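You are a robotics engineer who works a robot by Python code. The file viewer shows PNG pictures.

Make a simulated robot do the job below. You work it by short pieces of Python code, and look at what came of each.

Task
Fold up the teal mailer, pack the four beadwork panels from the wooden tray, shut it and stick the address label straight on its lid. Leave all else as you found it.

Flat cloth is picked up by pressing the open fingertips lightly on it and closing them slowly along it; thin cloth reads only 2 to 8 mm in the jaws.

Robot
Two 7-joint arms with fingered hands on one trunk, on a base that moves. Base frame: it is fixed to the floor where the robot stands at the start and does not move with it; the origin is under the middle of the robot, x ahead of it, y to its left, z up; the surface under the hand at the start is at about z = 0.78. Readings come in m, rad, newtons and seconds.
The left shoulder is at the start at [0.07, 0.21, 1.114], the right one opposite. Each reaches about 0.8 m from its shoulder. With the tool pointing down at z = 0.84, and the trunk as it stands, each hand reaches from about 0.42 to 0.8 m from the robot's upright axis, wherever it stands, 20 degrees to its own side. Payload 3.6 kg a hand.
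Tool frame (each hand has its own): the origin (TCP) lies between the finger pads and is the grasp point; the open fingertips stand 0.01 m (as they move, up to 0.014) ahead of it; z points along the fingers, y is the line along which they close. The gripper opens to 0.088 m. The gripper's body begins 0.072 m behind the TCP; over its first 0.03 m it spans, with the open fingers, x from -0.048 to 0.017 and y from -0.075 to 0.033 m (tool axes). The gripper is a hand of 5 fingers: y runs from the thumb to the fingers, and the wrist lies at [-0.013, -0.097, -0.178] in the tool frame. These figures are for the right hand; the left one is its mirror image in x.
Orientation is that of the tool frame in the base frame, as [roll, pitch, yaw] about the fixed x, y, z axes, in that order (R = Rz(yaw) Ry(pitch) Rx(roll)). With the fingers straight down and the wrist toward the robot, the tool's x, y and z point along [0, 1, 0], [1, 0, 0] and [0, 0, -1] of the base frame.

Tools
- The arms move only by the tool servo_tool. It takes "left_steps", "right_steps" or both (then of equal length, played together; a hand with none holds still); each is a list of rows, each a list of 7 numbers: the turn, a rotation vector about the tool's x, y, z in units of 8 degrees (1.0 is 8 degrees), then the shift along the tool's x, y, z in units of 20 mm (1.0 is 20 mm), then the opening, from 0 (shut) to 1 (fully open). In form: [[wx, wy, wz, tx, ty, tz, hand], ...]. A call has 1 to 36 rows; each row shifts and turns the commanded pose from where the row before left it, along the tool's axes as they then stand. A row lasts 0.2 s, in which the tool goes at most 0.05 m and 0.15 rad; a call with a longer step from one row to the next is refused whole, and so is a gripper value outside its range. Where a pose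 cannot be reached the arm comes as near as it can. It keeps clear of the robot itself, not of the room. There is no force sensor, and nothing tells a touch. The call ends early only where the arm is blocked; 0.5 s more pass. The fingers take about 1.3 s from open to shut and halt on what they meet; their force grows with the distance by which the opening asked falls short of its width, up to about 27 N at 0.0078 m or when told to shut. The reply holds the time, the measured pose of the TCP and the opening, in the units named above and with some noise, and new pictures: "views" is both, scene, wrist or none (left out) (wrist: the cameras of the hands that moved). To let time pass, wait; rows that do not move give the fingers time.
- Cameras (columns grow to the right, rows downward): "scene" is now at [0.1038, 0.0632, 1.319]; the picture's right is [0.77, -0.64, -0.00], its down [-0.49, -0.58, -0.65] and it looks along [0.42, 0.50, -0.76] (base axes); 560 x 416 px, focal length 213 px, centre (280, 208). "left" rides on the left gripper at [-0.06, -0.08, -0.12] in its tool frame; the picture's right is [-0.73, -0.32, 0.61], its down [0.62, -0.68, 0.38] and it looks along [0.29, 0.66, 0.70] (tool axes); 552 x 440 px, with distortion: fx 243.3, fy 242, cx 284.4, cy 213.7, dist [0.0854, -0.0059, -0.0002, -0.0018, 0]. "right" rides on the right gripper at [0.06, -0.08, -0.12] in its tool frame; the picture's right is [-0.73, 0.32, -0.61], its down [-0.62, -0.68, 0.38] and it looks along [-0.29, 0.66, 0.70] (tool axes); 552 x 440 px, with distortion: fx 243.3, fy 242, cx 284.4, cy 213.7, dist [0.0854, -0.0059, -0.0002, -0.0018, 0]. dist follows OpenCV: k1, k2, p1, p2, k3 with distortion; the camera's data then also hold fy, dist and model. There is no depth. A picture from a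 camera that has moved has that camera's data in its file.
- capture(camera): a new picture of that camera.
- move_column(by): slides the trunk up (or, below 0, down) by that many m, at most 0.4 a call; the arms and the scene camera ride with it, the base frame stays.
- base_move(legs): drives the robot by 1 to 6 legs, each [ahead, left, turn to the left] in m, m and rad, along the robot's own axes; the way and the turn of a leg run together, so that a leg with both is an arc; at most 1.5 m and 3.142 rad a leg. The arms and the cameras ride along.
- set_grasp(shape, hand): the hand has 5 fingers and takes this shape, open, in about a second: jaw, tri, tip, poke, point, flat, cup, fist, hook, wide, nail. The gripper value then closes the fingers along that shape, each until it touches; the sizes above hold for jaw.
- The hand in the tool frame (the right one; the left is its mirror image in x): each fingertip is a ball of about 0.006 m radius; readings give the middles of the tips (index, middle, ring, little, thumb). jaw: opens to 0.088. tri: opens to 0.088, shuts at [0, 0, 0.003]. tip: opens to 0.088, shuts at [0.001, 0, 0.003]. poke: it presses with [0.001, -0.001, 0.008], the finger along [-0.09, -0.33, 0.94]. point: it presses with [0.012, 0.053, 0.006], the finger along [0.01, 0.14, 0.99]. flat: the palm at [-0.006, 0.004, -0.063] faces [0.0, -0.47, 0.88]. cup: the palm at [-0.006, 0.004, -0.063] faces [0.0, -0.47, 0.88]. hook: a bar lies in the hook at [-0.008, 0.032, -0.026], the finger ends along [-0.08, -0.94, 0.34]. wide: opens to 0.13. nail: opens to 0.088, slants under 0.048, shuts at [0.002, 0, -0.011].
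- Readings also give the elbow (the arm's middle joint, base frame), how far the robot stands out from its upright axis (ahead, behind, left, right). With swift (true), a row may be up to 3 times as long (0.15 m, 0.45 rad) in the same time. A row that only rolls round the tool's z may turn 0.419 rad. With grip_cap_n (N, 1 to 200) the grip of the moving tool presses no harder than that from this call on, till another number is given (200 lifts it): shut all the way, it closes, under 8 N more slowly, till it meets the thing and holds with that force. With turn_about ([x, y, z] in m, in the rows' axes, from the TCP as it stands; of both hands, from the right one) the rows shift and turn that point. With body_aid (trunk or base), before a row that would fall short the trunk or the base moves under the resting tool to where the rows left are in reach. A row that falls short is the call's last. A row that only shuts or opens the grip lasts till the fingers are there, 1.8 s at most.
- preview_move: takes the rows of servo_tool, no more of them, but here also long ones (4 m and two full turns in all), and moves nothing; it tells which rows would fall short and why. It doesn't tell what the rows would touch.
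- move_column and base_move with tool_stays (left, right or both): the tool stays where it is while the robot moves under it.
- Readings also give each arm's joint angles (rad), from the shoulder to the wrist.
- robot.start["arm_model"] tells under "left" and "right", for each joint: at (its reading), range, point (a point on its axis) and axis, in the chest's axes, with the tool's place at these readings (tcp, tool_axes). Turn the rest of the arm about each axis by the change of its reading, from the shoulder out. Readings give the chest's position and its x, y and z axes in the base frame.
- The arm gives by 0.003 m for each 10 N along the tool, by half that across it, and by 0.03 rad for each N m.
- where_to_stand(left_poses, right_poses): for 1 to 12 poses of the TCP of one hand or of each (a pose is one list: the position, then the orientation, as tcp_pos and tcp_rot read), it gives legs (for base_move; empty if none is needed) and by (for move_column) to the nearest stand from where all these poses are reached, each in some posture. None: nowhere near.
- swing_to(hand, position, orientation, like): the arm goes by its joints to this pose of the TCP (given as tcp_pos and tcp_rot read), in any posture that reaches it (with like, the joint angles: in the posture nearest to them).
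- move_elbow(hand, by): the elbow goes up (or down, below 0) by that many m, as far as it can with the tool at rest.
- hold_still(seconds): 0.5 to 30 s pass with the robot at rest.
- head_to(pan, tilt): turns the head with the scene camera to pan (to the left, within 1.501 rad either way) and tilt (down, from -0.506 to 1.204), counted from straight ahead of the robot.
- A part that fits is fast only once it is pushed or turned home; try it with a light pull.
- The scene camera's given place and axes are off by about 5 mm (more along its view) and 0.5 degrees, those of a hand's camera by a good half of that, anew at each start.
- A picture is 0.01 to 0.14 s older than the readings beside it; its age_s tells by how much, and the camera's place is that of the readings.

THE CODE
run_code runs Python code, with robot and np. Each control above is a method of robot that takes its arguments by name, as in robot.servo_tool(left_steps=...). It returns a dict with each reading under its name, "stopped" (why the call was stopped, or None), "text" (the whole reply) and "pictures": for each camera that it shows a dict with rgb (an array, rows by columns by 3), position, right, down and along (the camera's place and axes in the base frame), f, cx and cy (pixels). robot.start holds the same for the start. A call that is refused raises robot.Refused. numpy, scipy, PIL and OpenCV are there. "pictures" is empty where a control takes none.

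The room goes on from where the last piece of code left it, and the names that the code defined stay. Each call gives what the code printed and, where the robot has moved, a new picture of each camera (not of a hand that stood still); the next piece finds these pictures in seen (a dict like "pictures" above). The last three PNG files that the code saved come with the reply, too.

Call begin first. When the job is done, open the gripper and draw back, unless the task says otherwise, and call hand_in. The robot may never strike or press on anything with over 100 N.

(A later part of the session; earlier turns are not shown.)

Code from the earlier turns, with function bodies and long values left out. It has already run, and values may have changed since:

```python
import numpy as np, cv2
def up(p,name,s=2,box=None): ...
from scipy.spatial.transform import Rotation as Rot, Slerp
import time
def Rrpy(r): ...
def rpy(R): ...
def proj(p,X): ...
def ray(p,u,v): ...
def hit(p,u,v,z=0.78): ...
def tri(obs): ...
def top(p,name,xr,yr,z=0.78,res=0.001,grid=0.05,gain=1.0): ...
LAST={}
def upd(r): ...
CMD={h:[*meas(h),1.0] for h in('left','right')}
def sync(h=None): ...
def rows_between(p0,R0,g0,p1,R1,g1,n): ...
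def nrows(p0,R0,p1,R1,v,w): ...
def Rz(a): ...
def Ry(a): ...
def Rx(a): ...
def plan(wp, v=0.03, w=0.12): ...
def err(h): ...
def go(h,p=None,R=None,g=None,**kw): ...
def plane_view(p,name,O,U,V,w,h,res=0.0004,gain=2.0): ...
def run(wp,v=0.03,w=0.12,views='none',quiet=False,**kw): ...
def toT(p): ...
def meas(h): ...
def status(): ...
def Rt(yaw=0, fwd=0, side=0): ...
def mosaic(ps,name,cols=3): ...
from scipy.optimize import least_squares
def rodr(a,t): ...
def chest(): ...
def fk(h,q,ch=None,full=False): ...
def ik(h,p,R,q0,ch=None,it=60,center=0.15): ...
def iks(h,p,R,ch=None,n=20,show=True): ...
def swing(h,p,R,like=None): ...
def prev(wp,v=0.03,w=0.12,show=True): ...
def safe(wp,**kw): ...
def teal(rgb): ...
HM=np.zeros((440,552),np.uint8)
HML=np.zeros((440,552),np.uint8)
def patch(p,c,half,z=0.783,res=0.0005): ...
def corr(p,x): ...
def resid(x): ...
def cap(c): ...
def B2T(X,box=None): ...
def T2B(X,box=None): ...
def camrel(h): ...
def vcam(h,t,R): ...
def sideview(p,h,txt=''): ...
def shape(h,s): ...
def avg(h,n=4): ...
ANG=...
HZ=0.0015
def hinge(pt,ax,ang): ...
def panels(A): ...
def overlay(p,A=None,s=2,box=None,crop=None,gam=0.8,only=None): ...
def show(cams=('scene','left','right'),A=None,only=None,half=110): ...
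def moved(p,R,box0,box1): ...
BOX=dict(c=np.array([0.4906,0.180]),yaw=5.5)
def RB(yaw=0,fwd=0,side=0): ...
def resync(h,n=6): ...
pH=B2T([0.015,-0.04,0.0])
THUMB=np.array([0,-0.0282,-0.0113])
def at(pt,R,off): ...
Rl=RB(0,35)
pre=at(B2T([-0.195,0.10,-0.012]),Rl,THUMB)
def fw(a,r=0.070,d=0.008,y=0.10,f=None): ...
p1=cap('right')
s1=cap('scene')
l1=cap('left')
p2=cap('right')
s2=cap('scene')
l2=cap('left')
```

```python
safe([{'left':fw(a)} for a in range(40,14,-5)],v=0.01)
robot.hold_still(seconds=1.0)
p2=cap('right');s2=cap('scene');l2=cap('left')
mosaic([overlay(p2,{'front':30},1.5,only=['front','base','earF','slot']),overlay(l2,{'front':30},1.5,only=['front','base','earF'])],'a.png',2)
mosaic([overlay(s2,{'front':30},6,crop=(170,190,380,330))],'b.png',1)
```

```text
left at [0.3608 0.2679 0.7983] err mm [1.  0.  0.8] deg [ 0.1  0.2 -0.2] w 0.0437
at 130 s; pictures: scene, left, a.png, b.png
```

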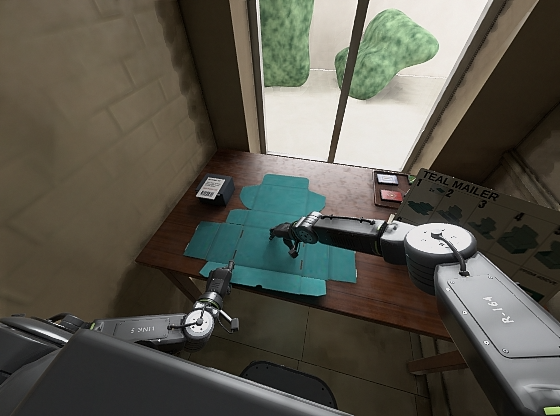

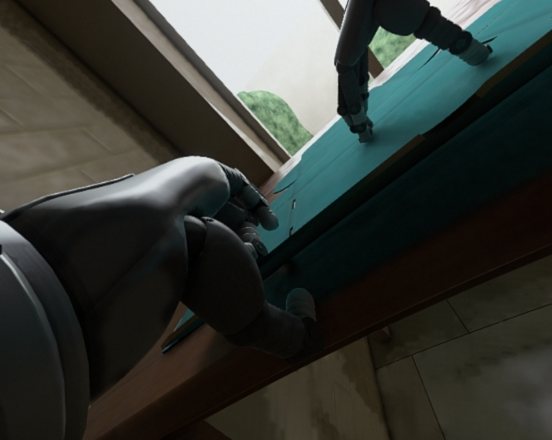

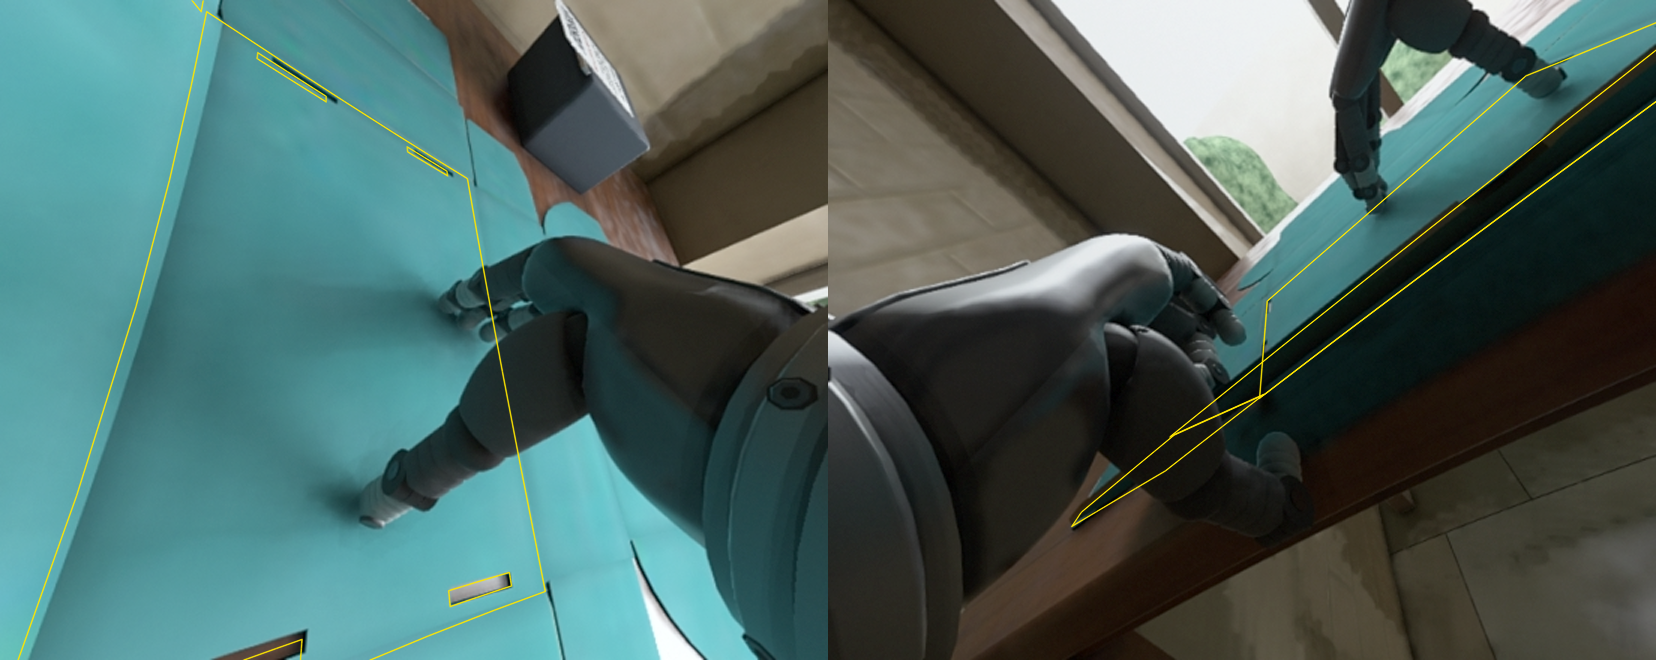

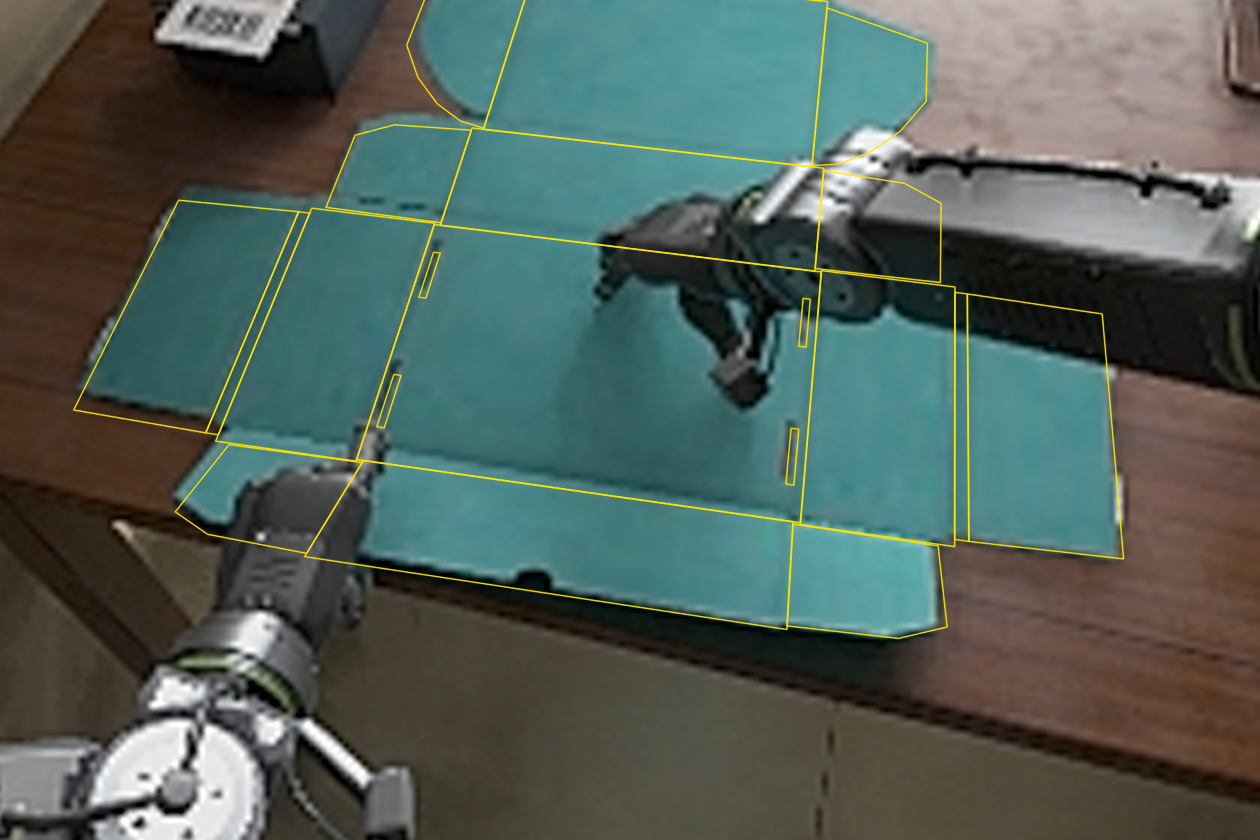

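```python
from matplotlib.path import Path as MPath
```

```text
Traceback (most recent call last):
  File "code26", line 2, in <module>
    from matplotlib.path import Path as MPath
ModuleNotFoundError: No module named 'matplotlib'
at 130 s; pictures: none, as the robot has not moved
```

```python
from scipy.ndimage import map_coordinates
HZ=0.002
def edge_samples(A,only=None):
    S=[]
    for n,P in panels(A).items():
        if only and not any(n.startswith(o) for o in only): continue
        for i in range(len(P)):
            j=(i+1)%len(P);L=np.linalg.norm(P[j]-P[i])
            if L<0.012: continue
            k=max(1,int(L/0.012))
            for t in (np.arange(k)+0.5)/k: S.append((n,i,j,t))
    return S
def samp_pts(S,A,box):
    PP=panels(A);X=np.array([PP[n][i]*(1-t)+PP[n][j]*t for n,i,j,t in S]);D=np.array([PP[n][j]-PP[n][i] for n,i,j,t in S])
    D/=np.linalg.norm(D,axis=1)[:,None]
    return B2T(X,box),B2T(X+D*0.002,box)
def visible(S,X,A,box,o):
    vis=np.ones(len(X),bool);names=np.array([s[0] for s in S])
    for n,P in panels(A).items():
        if n.startswith('slot'): continue
        P=B2T(P,box);e1=P[1]-P[0];e1/=np.linalg.norm(e1);nn=np.cross(e1,P[-1]-P[0]);nn/=np.linalg.norm(nn);e2=np.cross(nn,e1)
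        d=X-o;den=d@nn;t=((P[0]-o)@nn)/np.where(np.abs(den)<1e-9,1e-9,den);Hh=o+d*t[:,None]
        c=np.stack([(P-P[0])@e1,(P-P[0])@e2],1).astype(np.float32)
        m=(t>0)&((1-t)*np.linalg.norm(d,axis=1)>0.004)&(names!=n)&vis
        for k in np.where(m)[0]:
            if cv2.pointPolygonTest(c,(float((Hh[k]-P[0])@e1),float((Hh[k]-P[0])@e2)),False)>0: vis[k]=False
    return vis
def fit(ps,free=(),A=None,box=None,pose=True,only=None,rad=(0.012,0.008,0.005,0.003),commit=True):
    global BOX
    A={**ANG,**(A or {})};box=dict(box or BOX);S=edge_samples(A,only);free=list(free)
    def unpack(x):
        b=dict(c=x[:2].copy(),yaw=x[2]) if pose else box
        return {**A,**dict(zip(free,x[3:]))},b
    x=np.r_[box['c'],box['yaw'],[A[k] for k in free]];x00=x.copy()
    for p in ps:
        if 'log' not in p: p['log']=cv2.GaussianBlur(np.log(np.asarray(p['rgb'],np.float32)+12),(0,0),0.6);p['teal']=teal(p['rgb']).astype(np.float32)
    for rr in rad:
        a,b=unpack(x);X,X2=samp_pts(S,a,b);M=[]
        for p in ps:
            uv=proj(p,X);tg=proj(p,X2)-uv;tg/=np.linalg.norm(tg,axis=1)[:,None]+1e-9;nr=np.stack([-tg[:,1],tg[:,0]],1)
            H,W=p['rgb'].shape[:2];dist=np.linalg.norm(X-p['position'],axis=1)
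            ok=(uv[:,0]>4)&(uv[:,0]<W-5)&(uv[:,1]>4)&(uv[:,1]<H-5)&((X-p['position'])@p['along']>0.04)&visible(S,X,a,b,p['position'])
            if p['name']!='scene':
                Mk=HM if p['name']=='right' else HML
                ok&=Mk[np.clip(uv[:,1].astype(int),0,H-1),np.clip(uv[:,0].astype(int),0,W-1)]==0
            idx=[];tar=[];ww=[]
            for k in np.where(ok)[0]:
                Rp=max(1.5,rr*p['f']/dist[k]);s=np.arange(-Rp-2,Rp+2.01,0.5)
                pts=uv[k]+s[:,None]*nr[k]
                pr=np.mean([np.stack([map_coordinates(p['log'][...,c],[pts[:,1]+o*tg[k,1],pts[:,0]+o*tg[k,0]],order=1,mode='nearest') for c in range(3)],1) for o in(-1.5,0,1.5)],0)
                tl=map_coordinates(p['teal'],[pts[:,1],pts[:,0]],order=1,mode='nearest')
                g=np.linalg.norm(pr[6:-2]-pr[2:-6],axis=1)*(np.maximum(tl[8:],tl[:-8])>0.3);ss=s[4:-4]
                j=np.argmax(np.minimum(g,1.0)**0.5*np.exp(-0.5*(ss/Rp)**2)*(g>=np.r_[g[1:],9])*(g>=np.r_[9,g[:-1]]))
                if g[j]>0.22 and j>0: idx.append(k);tar.append(uv[k]+ss[j]*nr[k]);ww.append(1/np.hypot(0.7,0.0015*p['f']/dist[k]))
            if idx: M.append((p,np.array(idx),np.array(tar),nr[idx],np.array(ww)))
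        def f(x):
            a,b=unpack(x);X,_=samp_pts(S,a,b)
            return np.concatenate([((proj(p,X[i])-t)*n).sum(1)*w for p,i,t,n,w in M]+[(x-x00)/np.r_[0.03,0.03,10,[30]*len(free)]])
        so=least_squares(f,x,loss='cauchy',x_scale=np.r_[0.001,0.001,0.3,[1]*len(free)]);x=so.x
    a,b=unpack(x);print('fit',np.round(b['c'],4),round(b['yaw'],2),{k:round(a[k],1) for k in free},'n',[len(m[1]) for m in M],'med',round(np.median(np.abs(so.fun)),2))
    if commit: BOX=b;ANG.update(a)
    return a,b
t0=time.time()
fit([s2,p2,l2],['front'],A={'front':30});print(time.time()-t0)
mosaic([overlay(p2,None,1.5),overlay(s2,None,4,crop=(170,160,380,330))],'a.png',2)
```

```text
fit [0.4943 0.1815] 4.28 {'front': np.float64(29.2)} n [286, 113, 126] med 0.54
2.8164029121398926
at 130 s; pictures: a.png
```

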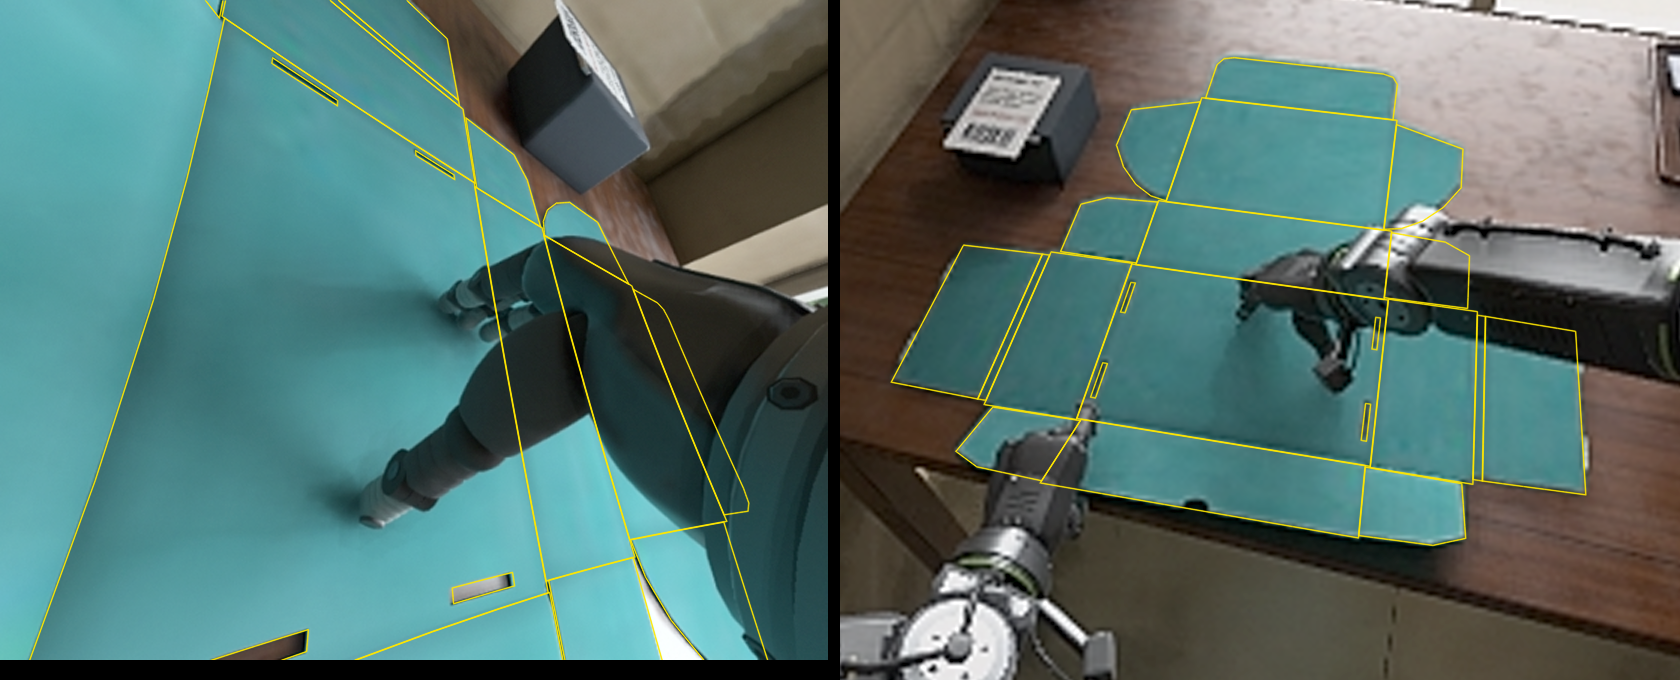

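```python
go('right',CMD['right'][0]+[0,0,0.02],quiet=True)
pH=B2T([0.042,-0.05,0.0])
safe([{'right':(pH+[0,0,0.025],RB(78,-1),None)},{'right':(pH+[0,0,0.0055],None,None),'v':0.005}])
safe([{'left':fw(10,y=0.10)},{'left':fw(10,y=0.055)}],v=0.01)
def fw(a,r=0.070,d=0.008,y=0.055,f=None):
    t=np.radians(a);f=np.interp(a,[0,60,110,140],[35,25,0,-20]) if f is None else f
    R=RB(0,f);pt=B2T([-0.082-r*np.cos(t)-d*np.sin(t),y,HZ+r*np.sin(t)-d*np.cos(t)])
    return at(pt,R,THUMB),R,None
safe([{'left':fw(a)} for a in range(15,111,5)],v=0.01)
ps=[cap(c) for c in('scene','left','right')]
fit(ps,['front'],A={'front':108})
show()
```

```text
right at [0.539  0.1351 0.7904] err mm [-0.9  0.3  4.9] deg [ 0.8 -0.5  0.2] w 0.0866
left at [0.3686 0.2284 0.7924] err mm [0.6 1.2 0.1] deg [-0.1  0.  -0.1] w 0.0436
left at [0.452  0.2342 0.8389] err mm [-0.9  0.6 -0.3] deg [ 0.1 -0.4 -0.1] w 0.0437
fit [0.4975 0.1846] 4.01 {'front': np.float64(105.0)} n [262, 64, 99] med 0.57
at 139 s; pictures: scene, right, left, a.png, b.png, c.png
```

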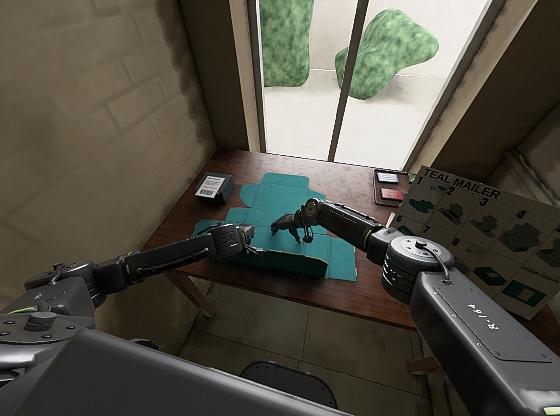

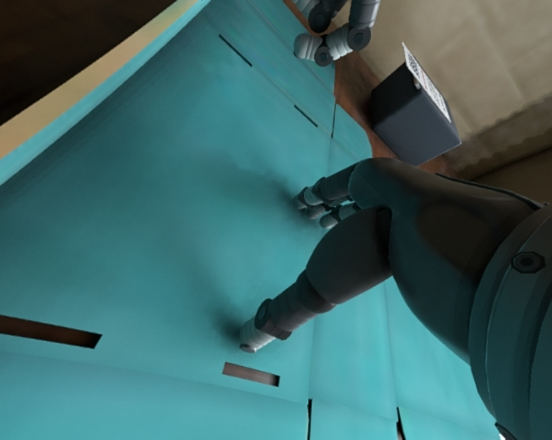

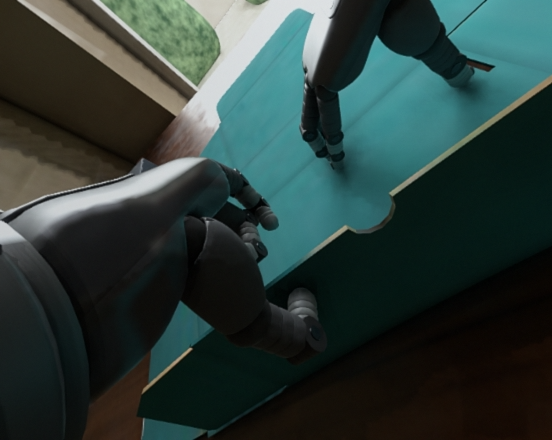

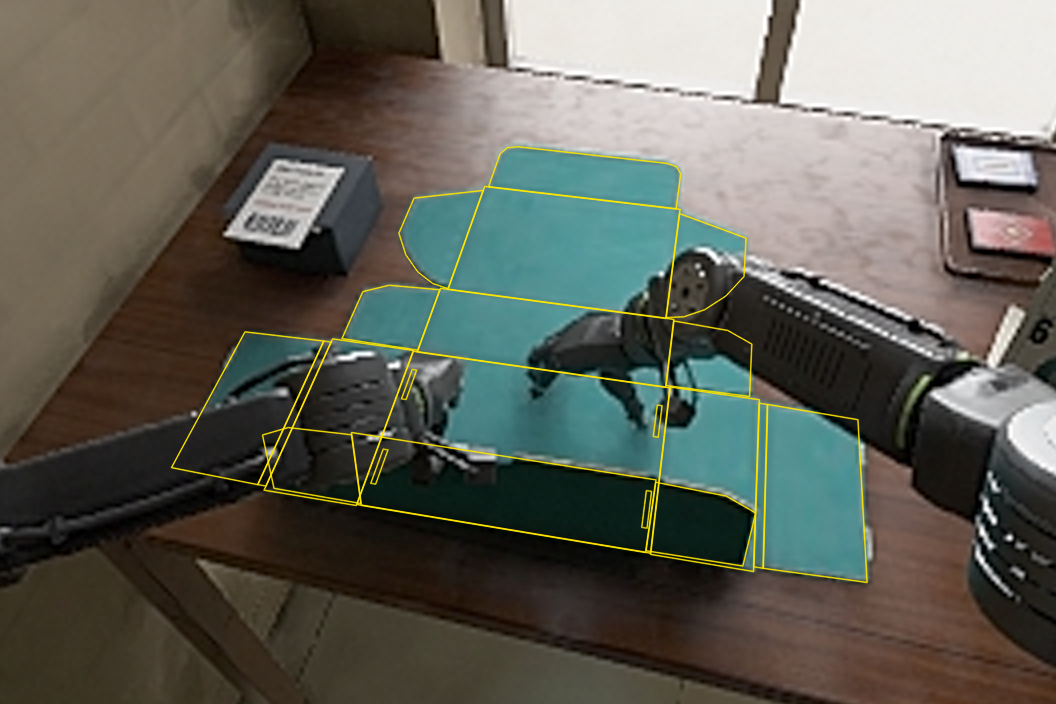

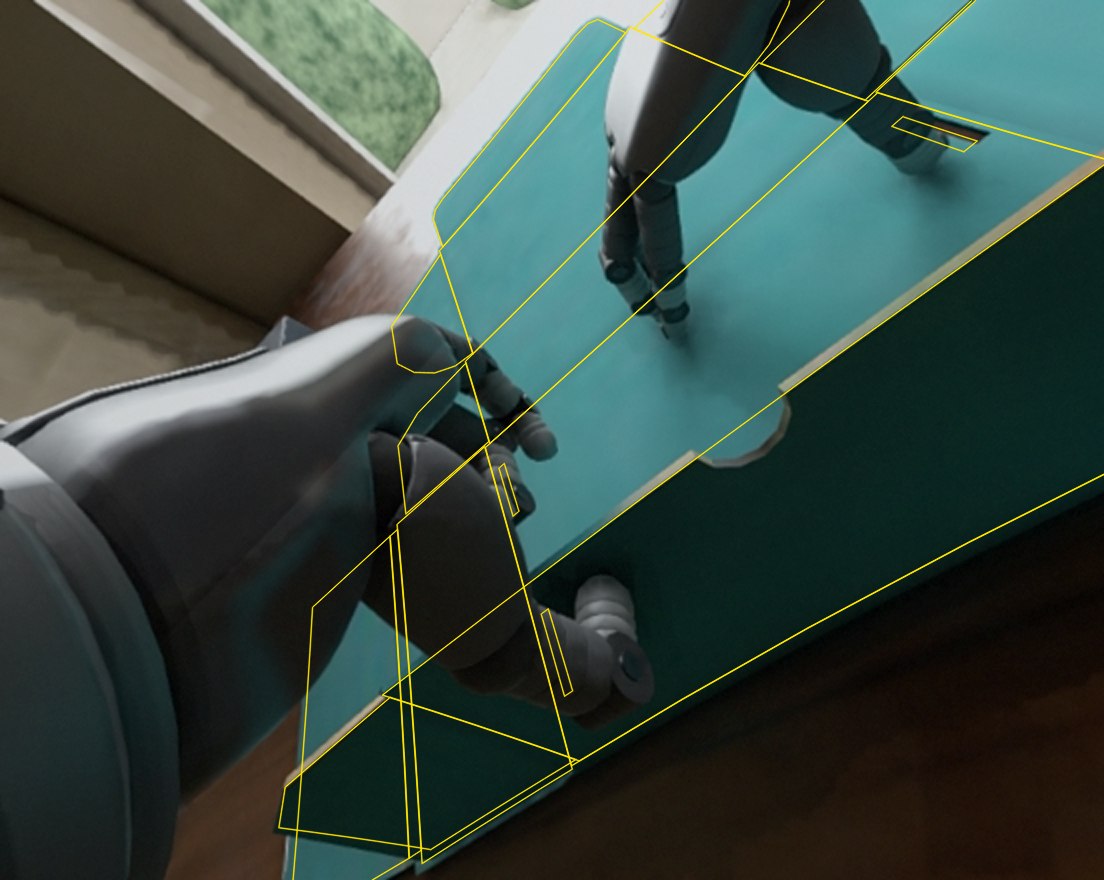

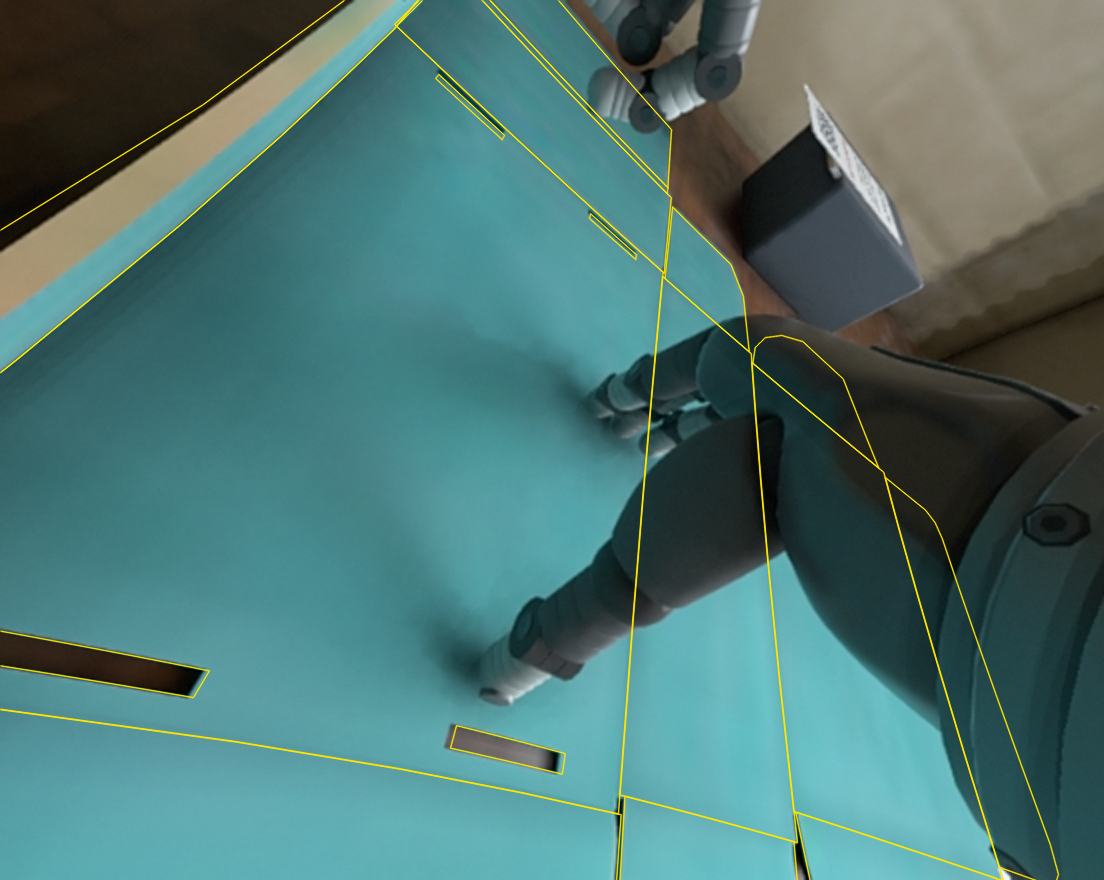

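```python
safe([{'left':fw(a)} for a in list(range(110,136,5))+[138]],v=0.01)
ps=[cap(c) for c in('scene','left','right')]
fit(ps,['front'],A={'front':135})
im1=overlay(ps[0],None,4,crop=(170,160,380,330))
safe([{'left':fw(a)} for a in range(130,69,-5)],v=0.01)
robot.hold_still(seconds=1.0)
ps=[cap(c) for c in('scene','left','right')]
fit(ps,['front'],A={'front':85},rad=(0.02,0.012,0.008,0.005,0.003))
mosaic([im1,overlay(ps[0],None,4,crop=(170,160,380,330)),overlay(ps[1],None,1.5),overlay(ps[2],None,1.5)],'a.png',2)
```

```text
left at [0.4808 0.2379 0.817 ] err mm [-0.7 -0.7  1.9] deg [ 0.  -0.1 -0.1] w 0.0443
fit [0.4949 0.1841] 4.02 {'front': np.float64(136.3)} n [260, 64, 81] med 0.54
left at [0.4078 0.2343 0.8435] err mm [-0.4  1.2 -0.6] deg [ 0.3 -0.  -0.1] w 0.0438
fit [0.4967 0.184 ] 4.0 {'front': np.float64(85.7)} n [287, 62, 90] med 0.61
at 146 s; pictures: scene, left, a.png
```

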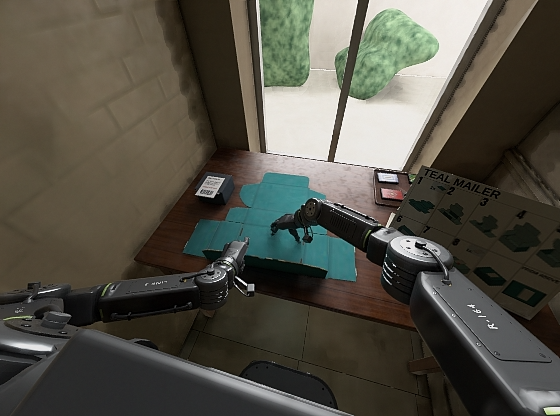

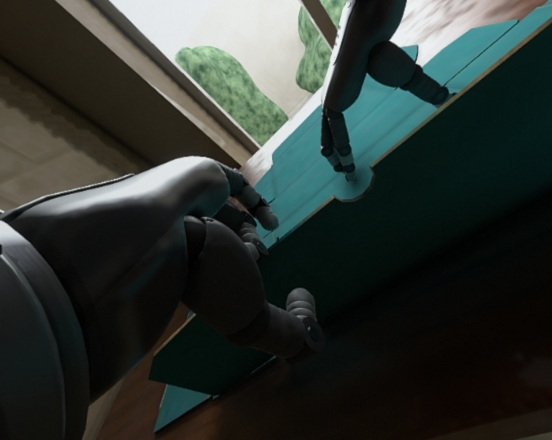

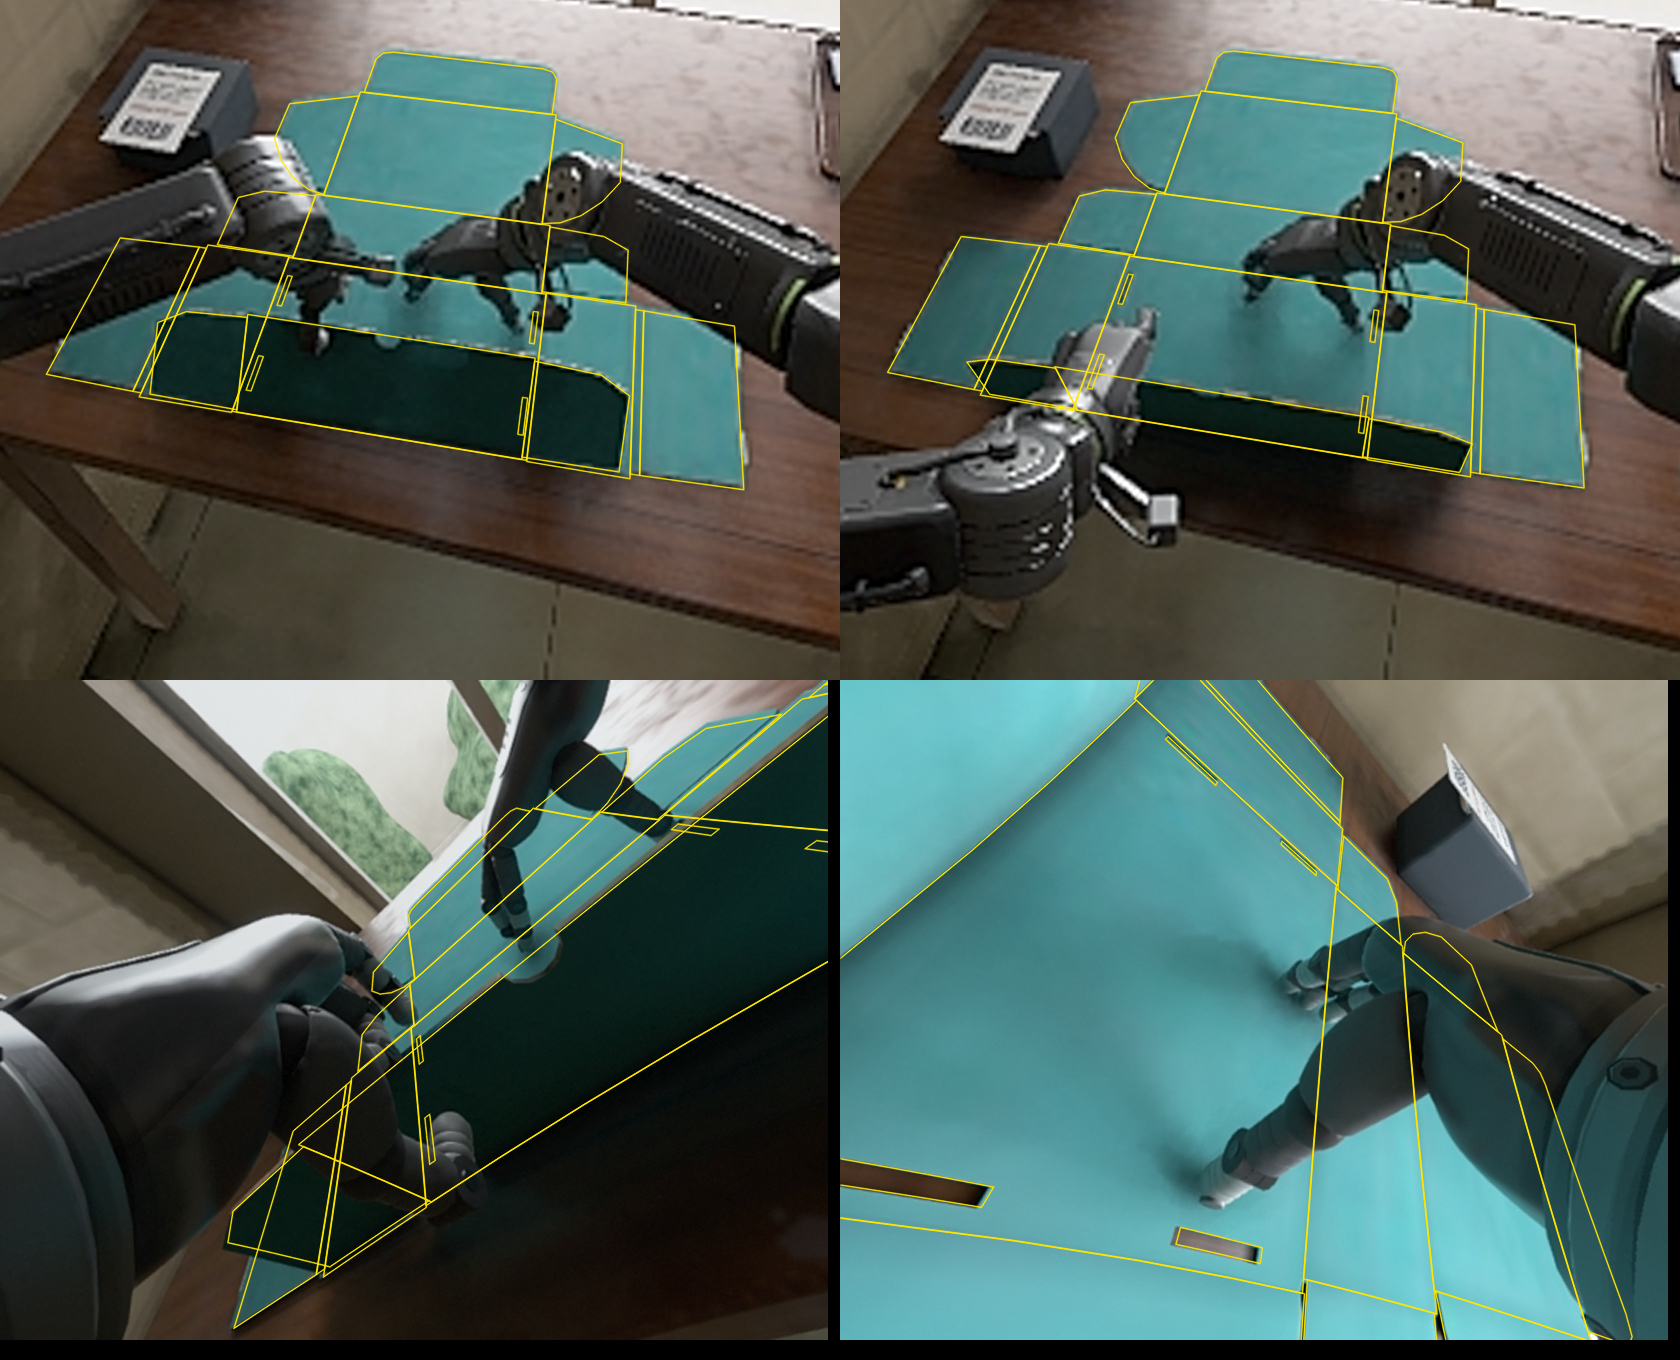

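```python
safe([{'left':fw(a)} for a in list(range(75,141,5))+[143]],v=0.01)
robot.hold_still(seconds=0.5)
safe([{'left':fw(a)} for a in range(140,69,-5)],v=0.01)
safe([{'left':(CMD['left'][0]+[0.01,0,0.05],None,None)},{'left':(B2T([-0.02,0.17,0.19]),RB(-15,0),None)}])
ps=[cap(c) for c in('scene','left','right')]
fit(ps,['front'],A={'front':90})
show(('scene','left'))
```

```text
left at [0.4837 0.2381 0.8131] err mm [-0.9 -0.2  2.8] deg [ 0.1  0.2 -0.4] w 0.0455
left at [0.41   0.2334 0.8446] err mm [-0.   0.3  0.5] deg [ 0.  -0.2 -0.3] w 0.0434
left at [0.4645 0.3507 0.9693] err mm [-0.4 -1.5 -0.7] deg [ 0.2 -0.1 -0.2] w 0.0434
fit [0.4985 0.1838] 3.71 {'front': np.float64(98.3)} n [312, 135, 80] med 0.58
at 156 s; pictures: scene, left, a.png, b.png
```

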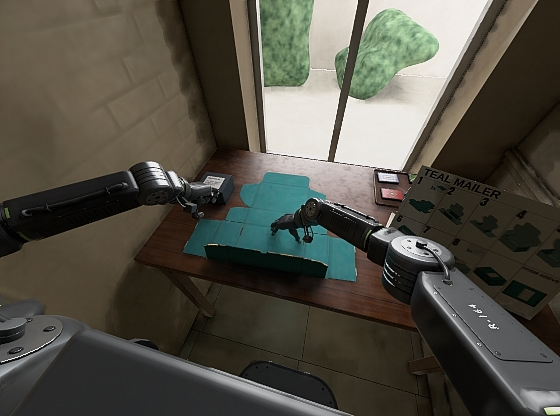

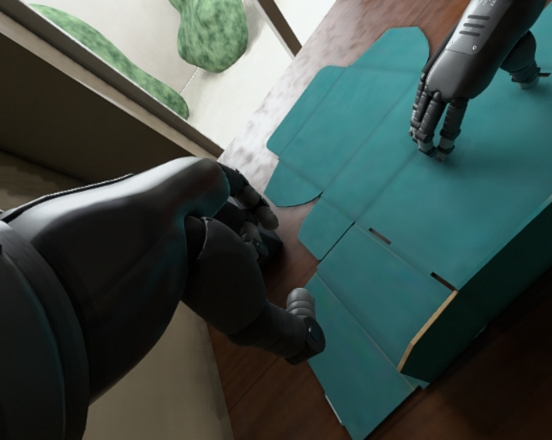

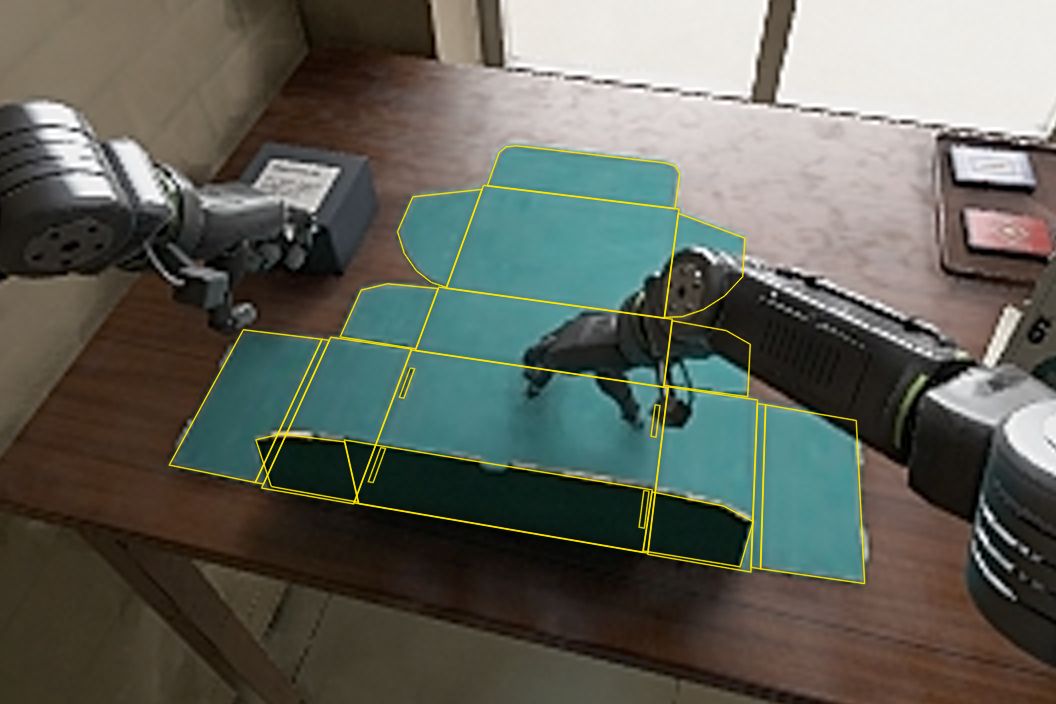

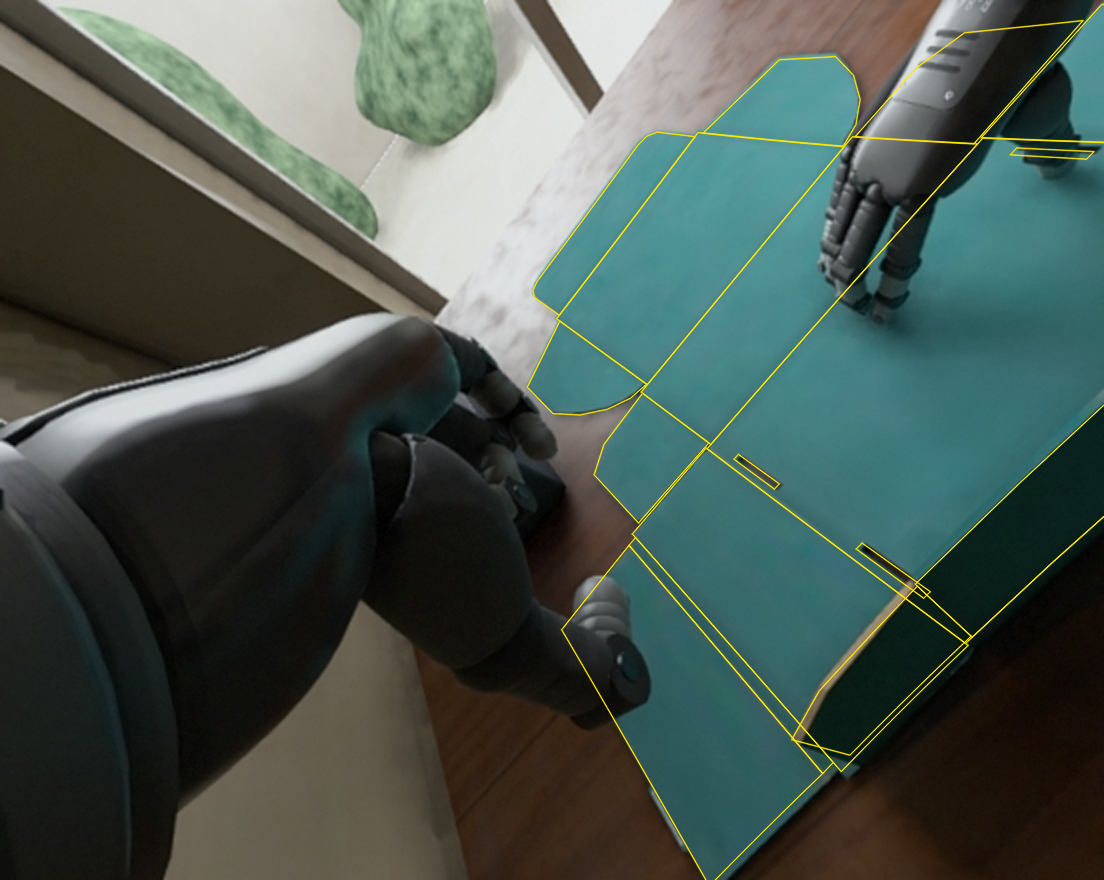

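```python
IDX=np.array([0.0,0.049,0.002])
def Rup(tau):
    t=np.radians(tau);return np.array([[1,0,0],[0,-np.sin(t),-np.cos(t)],[0,np.cos(t),-np.sin(t)]]).T
def bw(a,r=0.118,y=-0.14,d=0.008,tau=25,roll=None):
    t=np.radians(a);R=Rz(BOX['yaw'])@Ry(-(a if roll is None else roll))@Rup(tau)
    pt=B2T([0.082+r*np.cos(t)+d*np.sin(t),y,HZ+r*np.sin(t)-d*np.cos(t)])
    return at(pt,R,IDX),R,None
def track(h,poses,q0,ch=None,show=True):
    q=q0;worst=9;out=[]
    for p in poses:
        q,e,mg,el=ik(h,p[0],p[1],q,ch,it=25);out.append(q);worst=min(worst,mg if e<0.002 else -e)
        if show: print('   ',np.round(q,2),'e %.3f mg %.2f'%(e,mg),np.round(el,2))
    return worst,out
for bu,bz in[(0.10,1.24),(0.10,1.14)]:
    ch=(np.array([bu,0.033,bz]),np.eye(3))
    path=[bw(0,y=-0.19,d=-0.005)]+[bw(a,tau=np.interp(a,[0,40,100],[25,15,0])) for a in(10,30,50,70,90,105)]
    print(bu,bz)
    for q,mg,el in iks('right',path[0][0],path[0][1],ch,show=False):
        print(np.round(q,2));track('right',path,q,ch)
status()
```

```text
0.1 1.24
[ 1.22  0.07 -1.93  0.46 -0.82  0.99 -1.52]
    [ 1.2   0.07 -1.85  0.46 -0.91  1.   -1.5 ] e 0.000 mg 0.41 [ 0.45 -0.17  1.12]
    [ 1.22  0.18 -1.85  0.84 -1.1   0.69 -1.29] e 0.000 mg 0.58 [ 0.45 -0.21  1.13]
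    [ 1.36  0.38 -2.08  1.35 -1.75  0.17 -0.67] e 0.000 mg 0.49 [ 0.45 -0.27  1.16]
    [ 0.84  0.59 -1.43  1.6  -2.61  0.29 -0.6 ] e 0.000 mg 0.26 [ 0.37 -0.33  1.06]
    [ 0.44  0.59 -1.06  1.67 -2.62  0.09 -1.16] e 0.000 mg 0.24 [ 0.3  -0.33  1.  ]
    [ 0.41  0.64 -1.18  1.61 -2.5  -0.33 -1.55] e 0.000 mg 0.36 [ 0.28 -0.34  1.  ]
    [ 0.47  0.63 -1.37  1.49 -2.47 -0.66 -1.78] e 0.000 mg 0.40 [ 0.29 -0.34  1.01]
[ 1.13  0.08 -1.54  0.46  1.9  -1.07  1.68]
    [ 1.13  0.08 -1.51  0.46  1.87 -1.08  1.69] e 0.000 mg 0.34 [ 0.45 -0.18  1.11]
    [ 1.09  0.19 -1.54  0.84  1.7  -0.82  1.91] e 0.000 mg 0.60 [ 0.44 -0.21  1.1 ]
    [ 1.05  0.45 -1.57  1.35  1.25 -0.47  2.23] e 0.000 mg 0.77 [ 0.42 -0.29  1.1 ]
    [ 0.75  0.58 -1.3   1.6   0.66 -0.33  2.34] e 0.000 mg 0.67 [ 0.36 -0.32  1.05]
    [ 0.46  0.6  -1.09  1.67  0.35 -0.08  2.17] e 0.000 mg 0.83 [ 0.3  -0.33  1.01]
    [ 0.29  0.58 -0.99  1.61  0.18  0.28  1.95] e 0.000 mg 0.91 [ 0.26 -0.33  0.99]
    [ 0.21  0.54 -0.95  1.49  0.09  0.56  1.77] e 0.000 mg 0.85 [ 0.24 -0.32  0.97]
[ 0.97 -0.   -0.69  0.46 -2.07  1.26 -1.48]
    [ 1.    0.03 -0.88  0.46 -1.89  1.22 -1.46] e 0.000 mg 0.19 [ 0.44 -0.17  1.09]
    [ 0.91  0.14 -1.07  0.84 -1.86  1.02 -1.25] e 0.000 mg 0.40 [ 0.42 -0.2   1.06]
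    [ 0.78  0.4  -1.13  1.35 -2.06  0.71 -1.1 ] e 0.000 mg 0.70 [ 0.38 -0.27  1.04]
    [ 0.6   0.52 -1.07  1.6  -2.34  0.43 -1.11] e 0.000 mg 0.52 [ 0.34 -0.31  1.02]
    [ 0.41  0.58 -1.02  1.67 -2.4   0.11 -1.41] e 0.000 mg 0.46 [ 0.29 -0.33  1.  ]
    [ 0.47  0.65 -1.26  1.61 -2.35 -0.36 -1.67] e 0.000 mg 0.51 [ 0.29 -0.34  1.01]
    [ 0.52  0.64 -1.44  1.49 -2.39 -0.68 -1.82] e 0.000 mg 0.48 [ 0.3  -0.34  1.01]
[ 1.29 -0.31  2.31  0.46  1.44  1.12 -1.96]
    [ 1.27 -0.32  2.21  0.46  1.53  1.14 -1.96] e 0.000 mg 0.08 [ 0.45 -0.1   1.14]
    [ 1.47 -0.4   2.57  0.86  1.54  0.86 -2.32] e 0.046 mg 0.00 [ 0.45 -0.07  1.19]
    [ 1.62 -0.4   2.57  1.44  2.32  1.   -3.  ] e 0.183 mg 0.00 [ 0.46 -0.07  1.23]
    [ 1.4  -0.4   2.42  1.94  2.86  1.41 -3.  ] e 0.428 mg 0.00 [ 0.45 -0.08  1.17]
    [ 1.35 -0.4   2.57  2.48  2.86  1.41 -3.  ] e 0.673 mg 0.00 [ 0.44 -0.07  1.15]
    [ 1.09 -0.4   2.57  2.51  2.86  1.41 -3.  ] e 0.829 mg 0.00 [ 0.41 -0.07  1.09]
    [ 0.89 -0.4   2.57  2.51  2.86  1.41 -3.  ] e 0.945 mg 0.00 [ 0.38 -0.07  1.04]
[ 1.26 -0.33  2.15  0.46 -1.55 -1.15  1.18]
    [ 1.25 -0.34  2.09  0.46 -1.49 -1.16  1.18] e 0.000 mg 0.06 [ 0.45 -0.1   1.13]
    [ 1.47 -0.4   2.57  0.86 -1.6  -0.86  0.82] e 0.046 mg 0.00 [ 0.45 -0.07  1.19]
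    [ 1.67 -0.4   2.57  1.45 -0.89 -0.94 -0.07] e 0.164 mg 0.00 [ 0.46 -0.07  1.24]
    [ 1.68 -0.4   2.57  1.72 -0.51 -1.28 -0.62] e 0.195 mg 0.00 [ 0.46 -0.07  1.25]
    [ 1.6  -0.4   2.57  1.82 -0.39 -1.41 -1.02] e 0.222 mg 0.00 [ 0.46 -0.07  1.23]
    [ 1.53 -0.35  2.57  1.82 -0.54 -1.41 -1.48] e 0.289 mg 0.00 [ 0.46 -0.09  1.2 ]
    [ 1.62  0.1   2.57  1.94 -1.11 -1.41 -2.04] e 0.419 mg 0.00 [ 0.47 -0.23  1.23]
[ 1.09 -0.36  1.35  0.46  2.31  1.31 -1.89]
    [ 1.13 -0.36  1.52  0.46  2.16  1.28 -1.91] e 0.000 mg 0.04 [ 0.44 -0.1   1.12]
    [ 1.41 -0.4   2.29  0.96  1.84  0.99 -2.37] e 0.131 mg 0.00 [ 0.45 -0.08  1.18]
    [ 1.62 -0.4   2.57  1.44  2.32  1.   -3.  ] e 0.183 mg 0.00 [ 0.46 -0.07  1.23]
    [ 1.4  -0.4   2.42  1.94  2.86  1.41 -3.  ] e 0.428 mg 0.00 [ 0.45 -0.08  1.17]
    [ 1.35 -0.4   2.57  2.48  2.86  1.41 -3.  ] e 0.673 mg 0.00 [ 0.44 -0.07  1.15]
    [ 1.09 -0.4   2.57  2.51  2.86  1.41 -3.  ] e 0.829 mg 0.00 [ 0.41 -0.07  1.09]
    [ 0.89 -0.4   2.57  2.51  2.86  1.41 -3.  ] e 0.945 mg 0.00 [ 0.38 -0.07  1.04]
0.1 1.14
[ 1.55  0.22 -2.16  0.92 -0.66  0.91 -1.32]
    [ 1.51  0.25 -2.04  0.92 -0.8   0.94 -1.27] e 0.000 mg 0.47 [ 0.47 -0.23  1.11]
    [ 1.51  0.28 -2.    1.15 -1.02  0.68 -1.09] e 0.000 mg 0.56 [ 0.47 -0.24  1.11]
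    [ 1.85  0.26 -2.5   1.58 -1.39 -0.04 -0.58] e 0.000 mg 0.06 [ 0.46 -0.24  1.2 ]
    [ 1.84  0.37 -2.51  1.84 -0.64 -0.47 -1.67] e 0.000 mg 0.06 [ 0.46 -0.28  1.19]
    [ 1.6   0.59 -2.33  1.96 -0.87 -0.67 -2.06] e 0.000 mg 0.24 [ 0.43 -0.33  1.13]
    [ 1.3   0.73 -2.13  1.94 -1.33 -0.74 -2.2 ] e 0.000 mg 0.43 [ 0.4  -0.36  1.06]
    [ 1.07  0.76 -1.98  1.87 -1.7  -0.79 -2.24] e 0.000 mg 0.58 [ 0.37 -0.37  1.02]
[ 1.36  0.29 -1.7   0.92  1.99 -1.07  1.97]
    [ 1.35  0.3  -1.68  0.92  1.97 -1.08  1.98] e 0.000 mg 0.34 [ 0.46 -0.24  1.07]
    [ 1.34  0.32 -1.68  1.15  1.79 -0.85  2.15] e 0.000 mg 0.57 [ 0.46 -0.25  1.07]
    [ 1.33  0.54 -1.69  1.58  1.29 -0.55  2.45] e 0.000 mg 0.55 [ 0.44 -0.31  1.07]
    [ 1.01  0.68 -1.4   1.84  0.67 -0.49  2.57] e 0.000 mg 0.43 [ 0.39 -0.35  1.01]
    [ 0.63  0.72 -1.12  1.96  0.3  -0.32  2.42] e 0.000 mg 0.56 [ 0.32 -0.36  0.95]
    [ 0.35  0.7  -0.94  1.94  0.06  0.    2.2 ] e 0.000 mg 0.57 [ 0.27 -0.36  0.91]
    [ 0.2   0.65 -0.84  1.87 -0.05  0.27  1.99] e 0.000 mg 0.64 [ 0.24 -0.35  0.89]
[ 1.2   0.28 -1.33  0.92 -1.5   1.23 -1.13]
    [ 1.26  0.29 -1.47  0.92 -1.36  1.16 -1.14] e 0.000 mg 0.25 [ 0.46 -0.24  1.05]
    [ 1.27  0.33 -1.55  1.15 -1.47  0.92 -0.98] e 0.000 mg 0.50 [ 0.45 -0.25  1.05]
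    [ 1.26  0.54 -1.6   1.58 -1.88  0.6  -0.72] e 0.000 mg 0.81 [ 0.43 -0.31  1.06]
    [ 1.03  0.68 -1.42  1.84 -2.48  0.48 -0.55] e 0.000 mg 0.38 [ 0.39 -0.35  1.01]
    [ 0.56  0.69 -1.03  1.96 -2.71  0.34 -0.9 ] e 0.000 mg 0.15 [ 0.32 -0.36  0.94]
    [ 0.35  0.7  -0.94  1.94 -2.58 -0.   -1.45] e 0.000 mg 0.29 [ 0.27 -0.36  0.91]
    [ 0.39  0.75 -1.11  1.87 -2.47 -0.33 -1.77] e 0.000 mg 0.39 [ 0.27 -0.37  0.92]
left [0.4645 0.3507 0.9693] z [ 0.  0. -1.] y [ 0.98 -0.19  0.  ] w 0.0434 nail q [0.726, 1.408, -0.951, 2.112, 0.983, -0.895, 0.635] elbow [0.13  0.541 1.192]
right [0.5414 0.1361 0.793 ] z [ 0.01  0.   -1.  ] y [0.13 0.99 0.  ] w 0.0882 jaw q [1.096, -0.045, -1.669, 0.695, 1.883, -0.695, -0.986] elbow [ 0.334 -0.138  1.092]
base [-0.006  0.033  0.   ] 0.1 chest z 1.2339 out [0.598, 0.267, 0.58, 0.267]
at 156 s; pictures: none, as the robot has not moved
```

```python
safe([{'right':(CMD['right'][0]+[0,0,0.03],None,None),'v':0.01},{'right':(B2T([0.03,-0.16,0.17]),RB(30),None)}])
shape('left','jaw')
r=upd(robot.base_move(legs=[[0.10,0.0,0]]));sync()
r=upd(robot.move_column(by=-0.04));sync();status()
resync('left');resync('right')
ps=[cap(c) for c in('scene','left','right')]
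fit(ps,['front'])
pH=B2T([0.01,0.04,0.0])
safe([{'left':(pH+[0,0,0.14],RB(-75,-1),None)},{'left':(pH+[0,0,0.025],None,None)},{'left':(pH+[0,0,0.006],None,None),'v':0.005}])
status()
```

```text
right at [0.5386 0.0243 0.9501] err mm [-0.2 -1.7  0.1] deg [-0.1 -0.2  0.1] w 0.0877
left [0.5647 0.3526 0.9279] z [ 0.  0. -1.] y [ 0.98 -0.19  0.  ] w 0.0878 jaw q [0.723, 1.408, -0.965, 2.108, 0.969, -0.88, 0.641] elbow [0.228 0.541 1.155]
right [0.639  0.0247 0.9109] z [ 0. -0. -1.] y [0.83 0.56 0.  ] w 0.0877 jaw q [1.506, 0.482, -1.831, 1.724, 0.929, -0.836, 0.942] elbow [ 0.45  -0.294  1.173]
base [0.099 0.032 0.   ] 0.1 chest z 1.1989 out [0.611, 0.267, 0.579, 0.394]
resync left [ 0. -0.  0.] [-0.  0. -0.]
resync right [ 0. -0. -0.] [ 0. -0. -0.]
fit [0.4977 0.1839] 3.7 {'front': np.float64(98.8)} n [292, 92, 93] med 0.51
left at [0.5069 0.2222 0.7908] err mm [ 1.8 -2.2  4.8] deg [-0.9 -0.6  0.3] w 0.0862
left [0.5069 0.2222 0.7908] z [ 0.  0. -1.] y [ 0.33 -0.95  0.  ] w 0.0862 jaw q [0.579, 1.065, -1.108, 1.883, 1.405, -0.742, -0.668] elbow [0.274 0.497 1.065]
right [0.6387 0.0244 0.9105] z [ 0. -0. -1.] y [0.83 0.56 0.  ] w 0.0877 jaw q [1.504, 0.482, -1.833, 1.721, 0.929, -0.833, 0.939] elbow [ 0.451 -0.294  1.17 ]
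base [0.099 0.032 0.   ] 0.1 chest z 1.1982 out [0.611, 0.267, 0.541, 0.395]
at 167 s; pictures: scene, right, left
```

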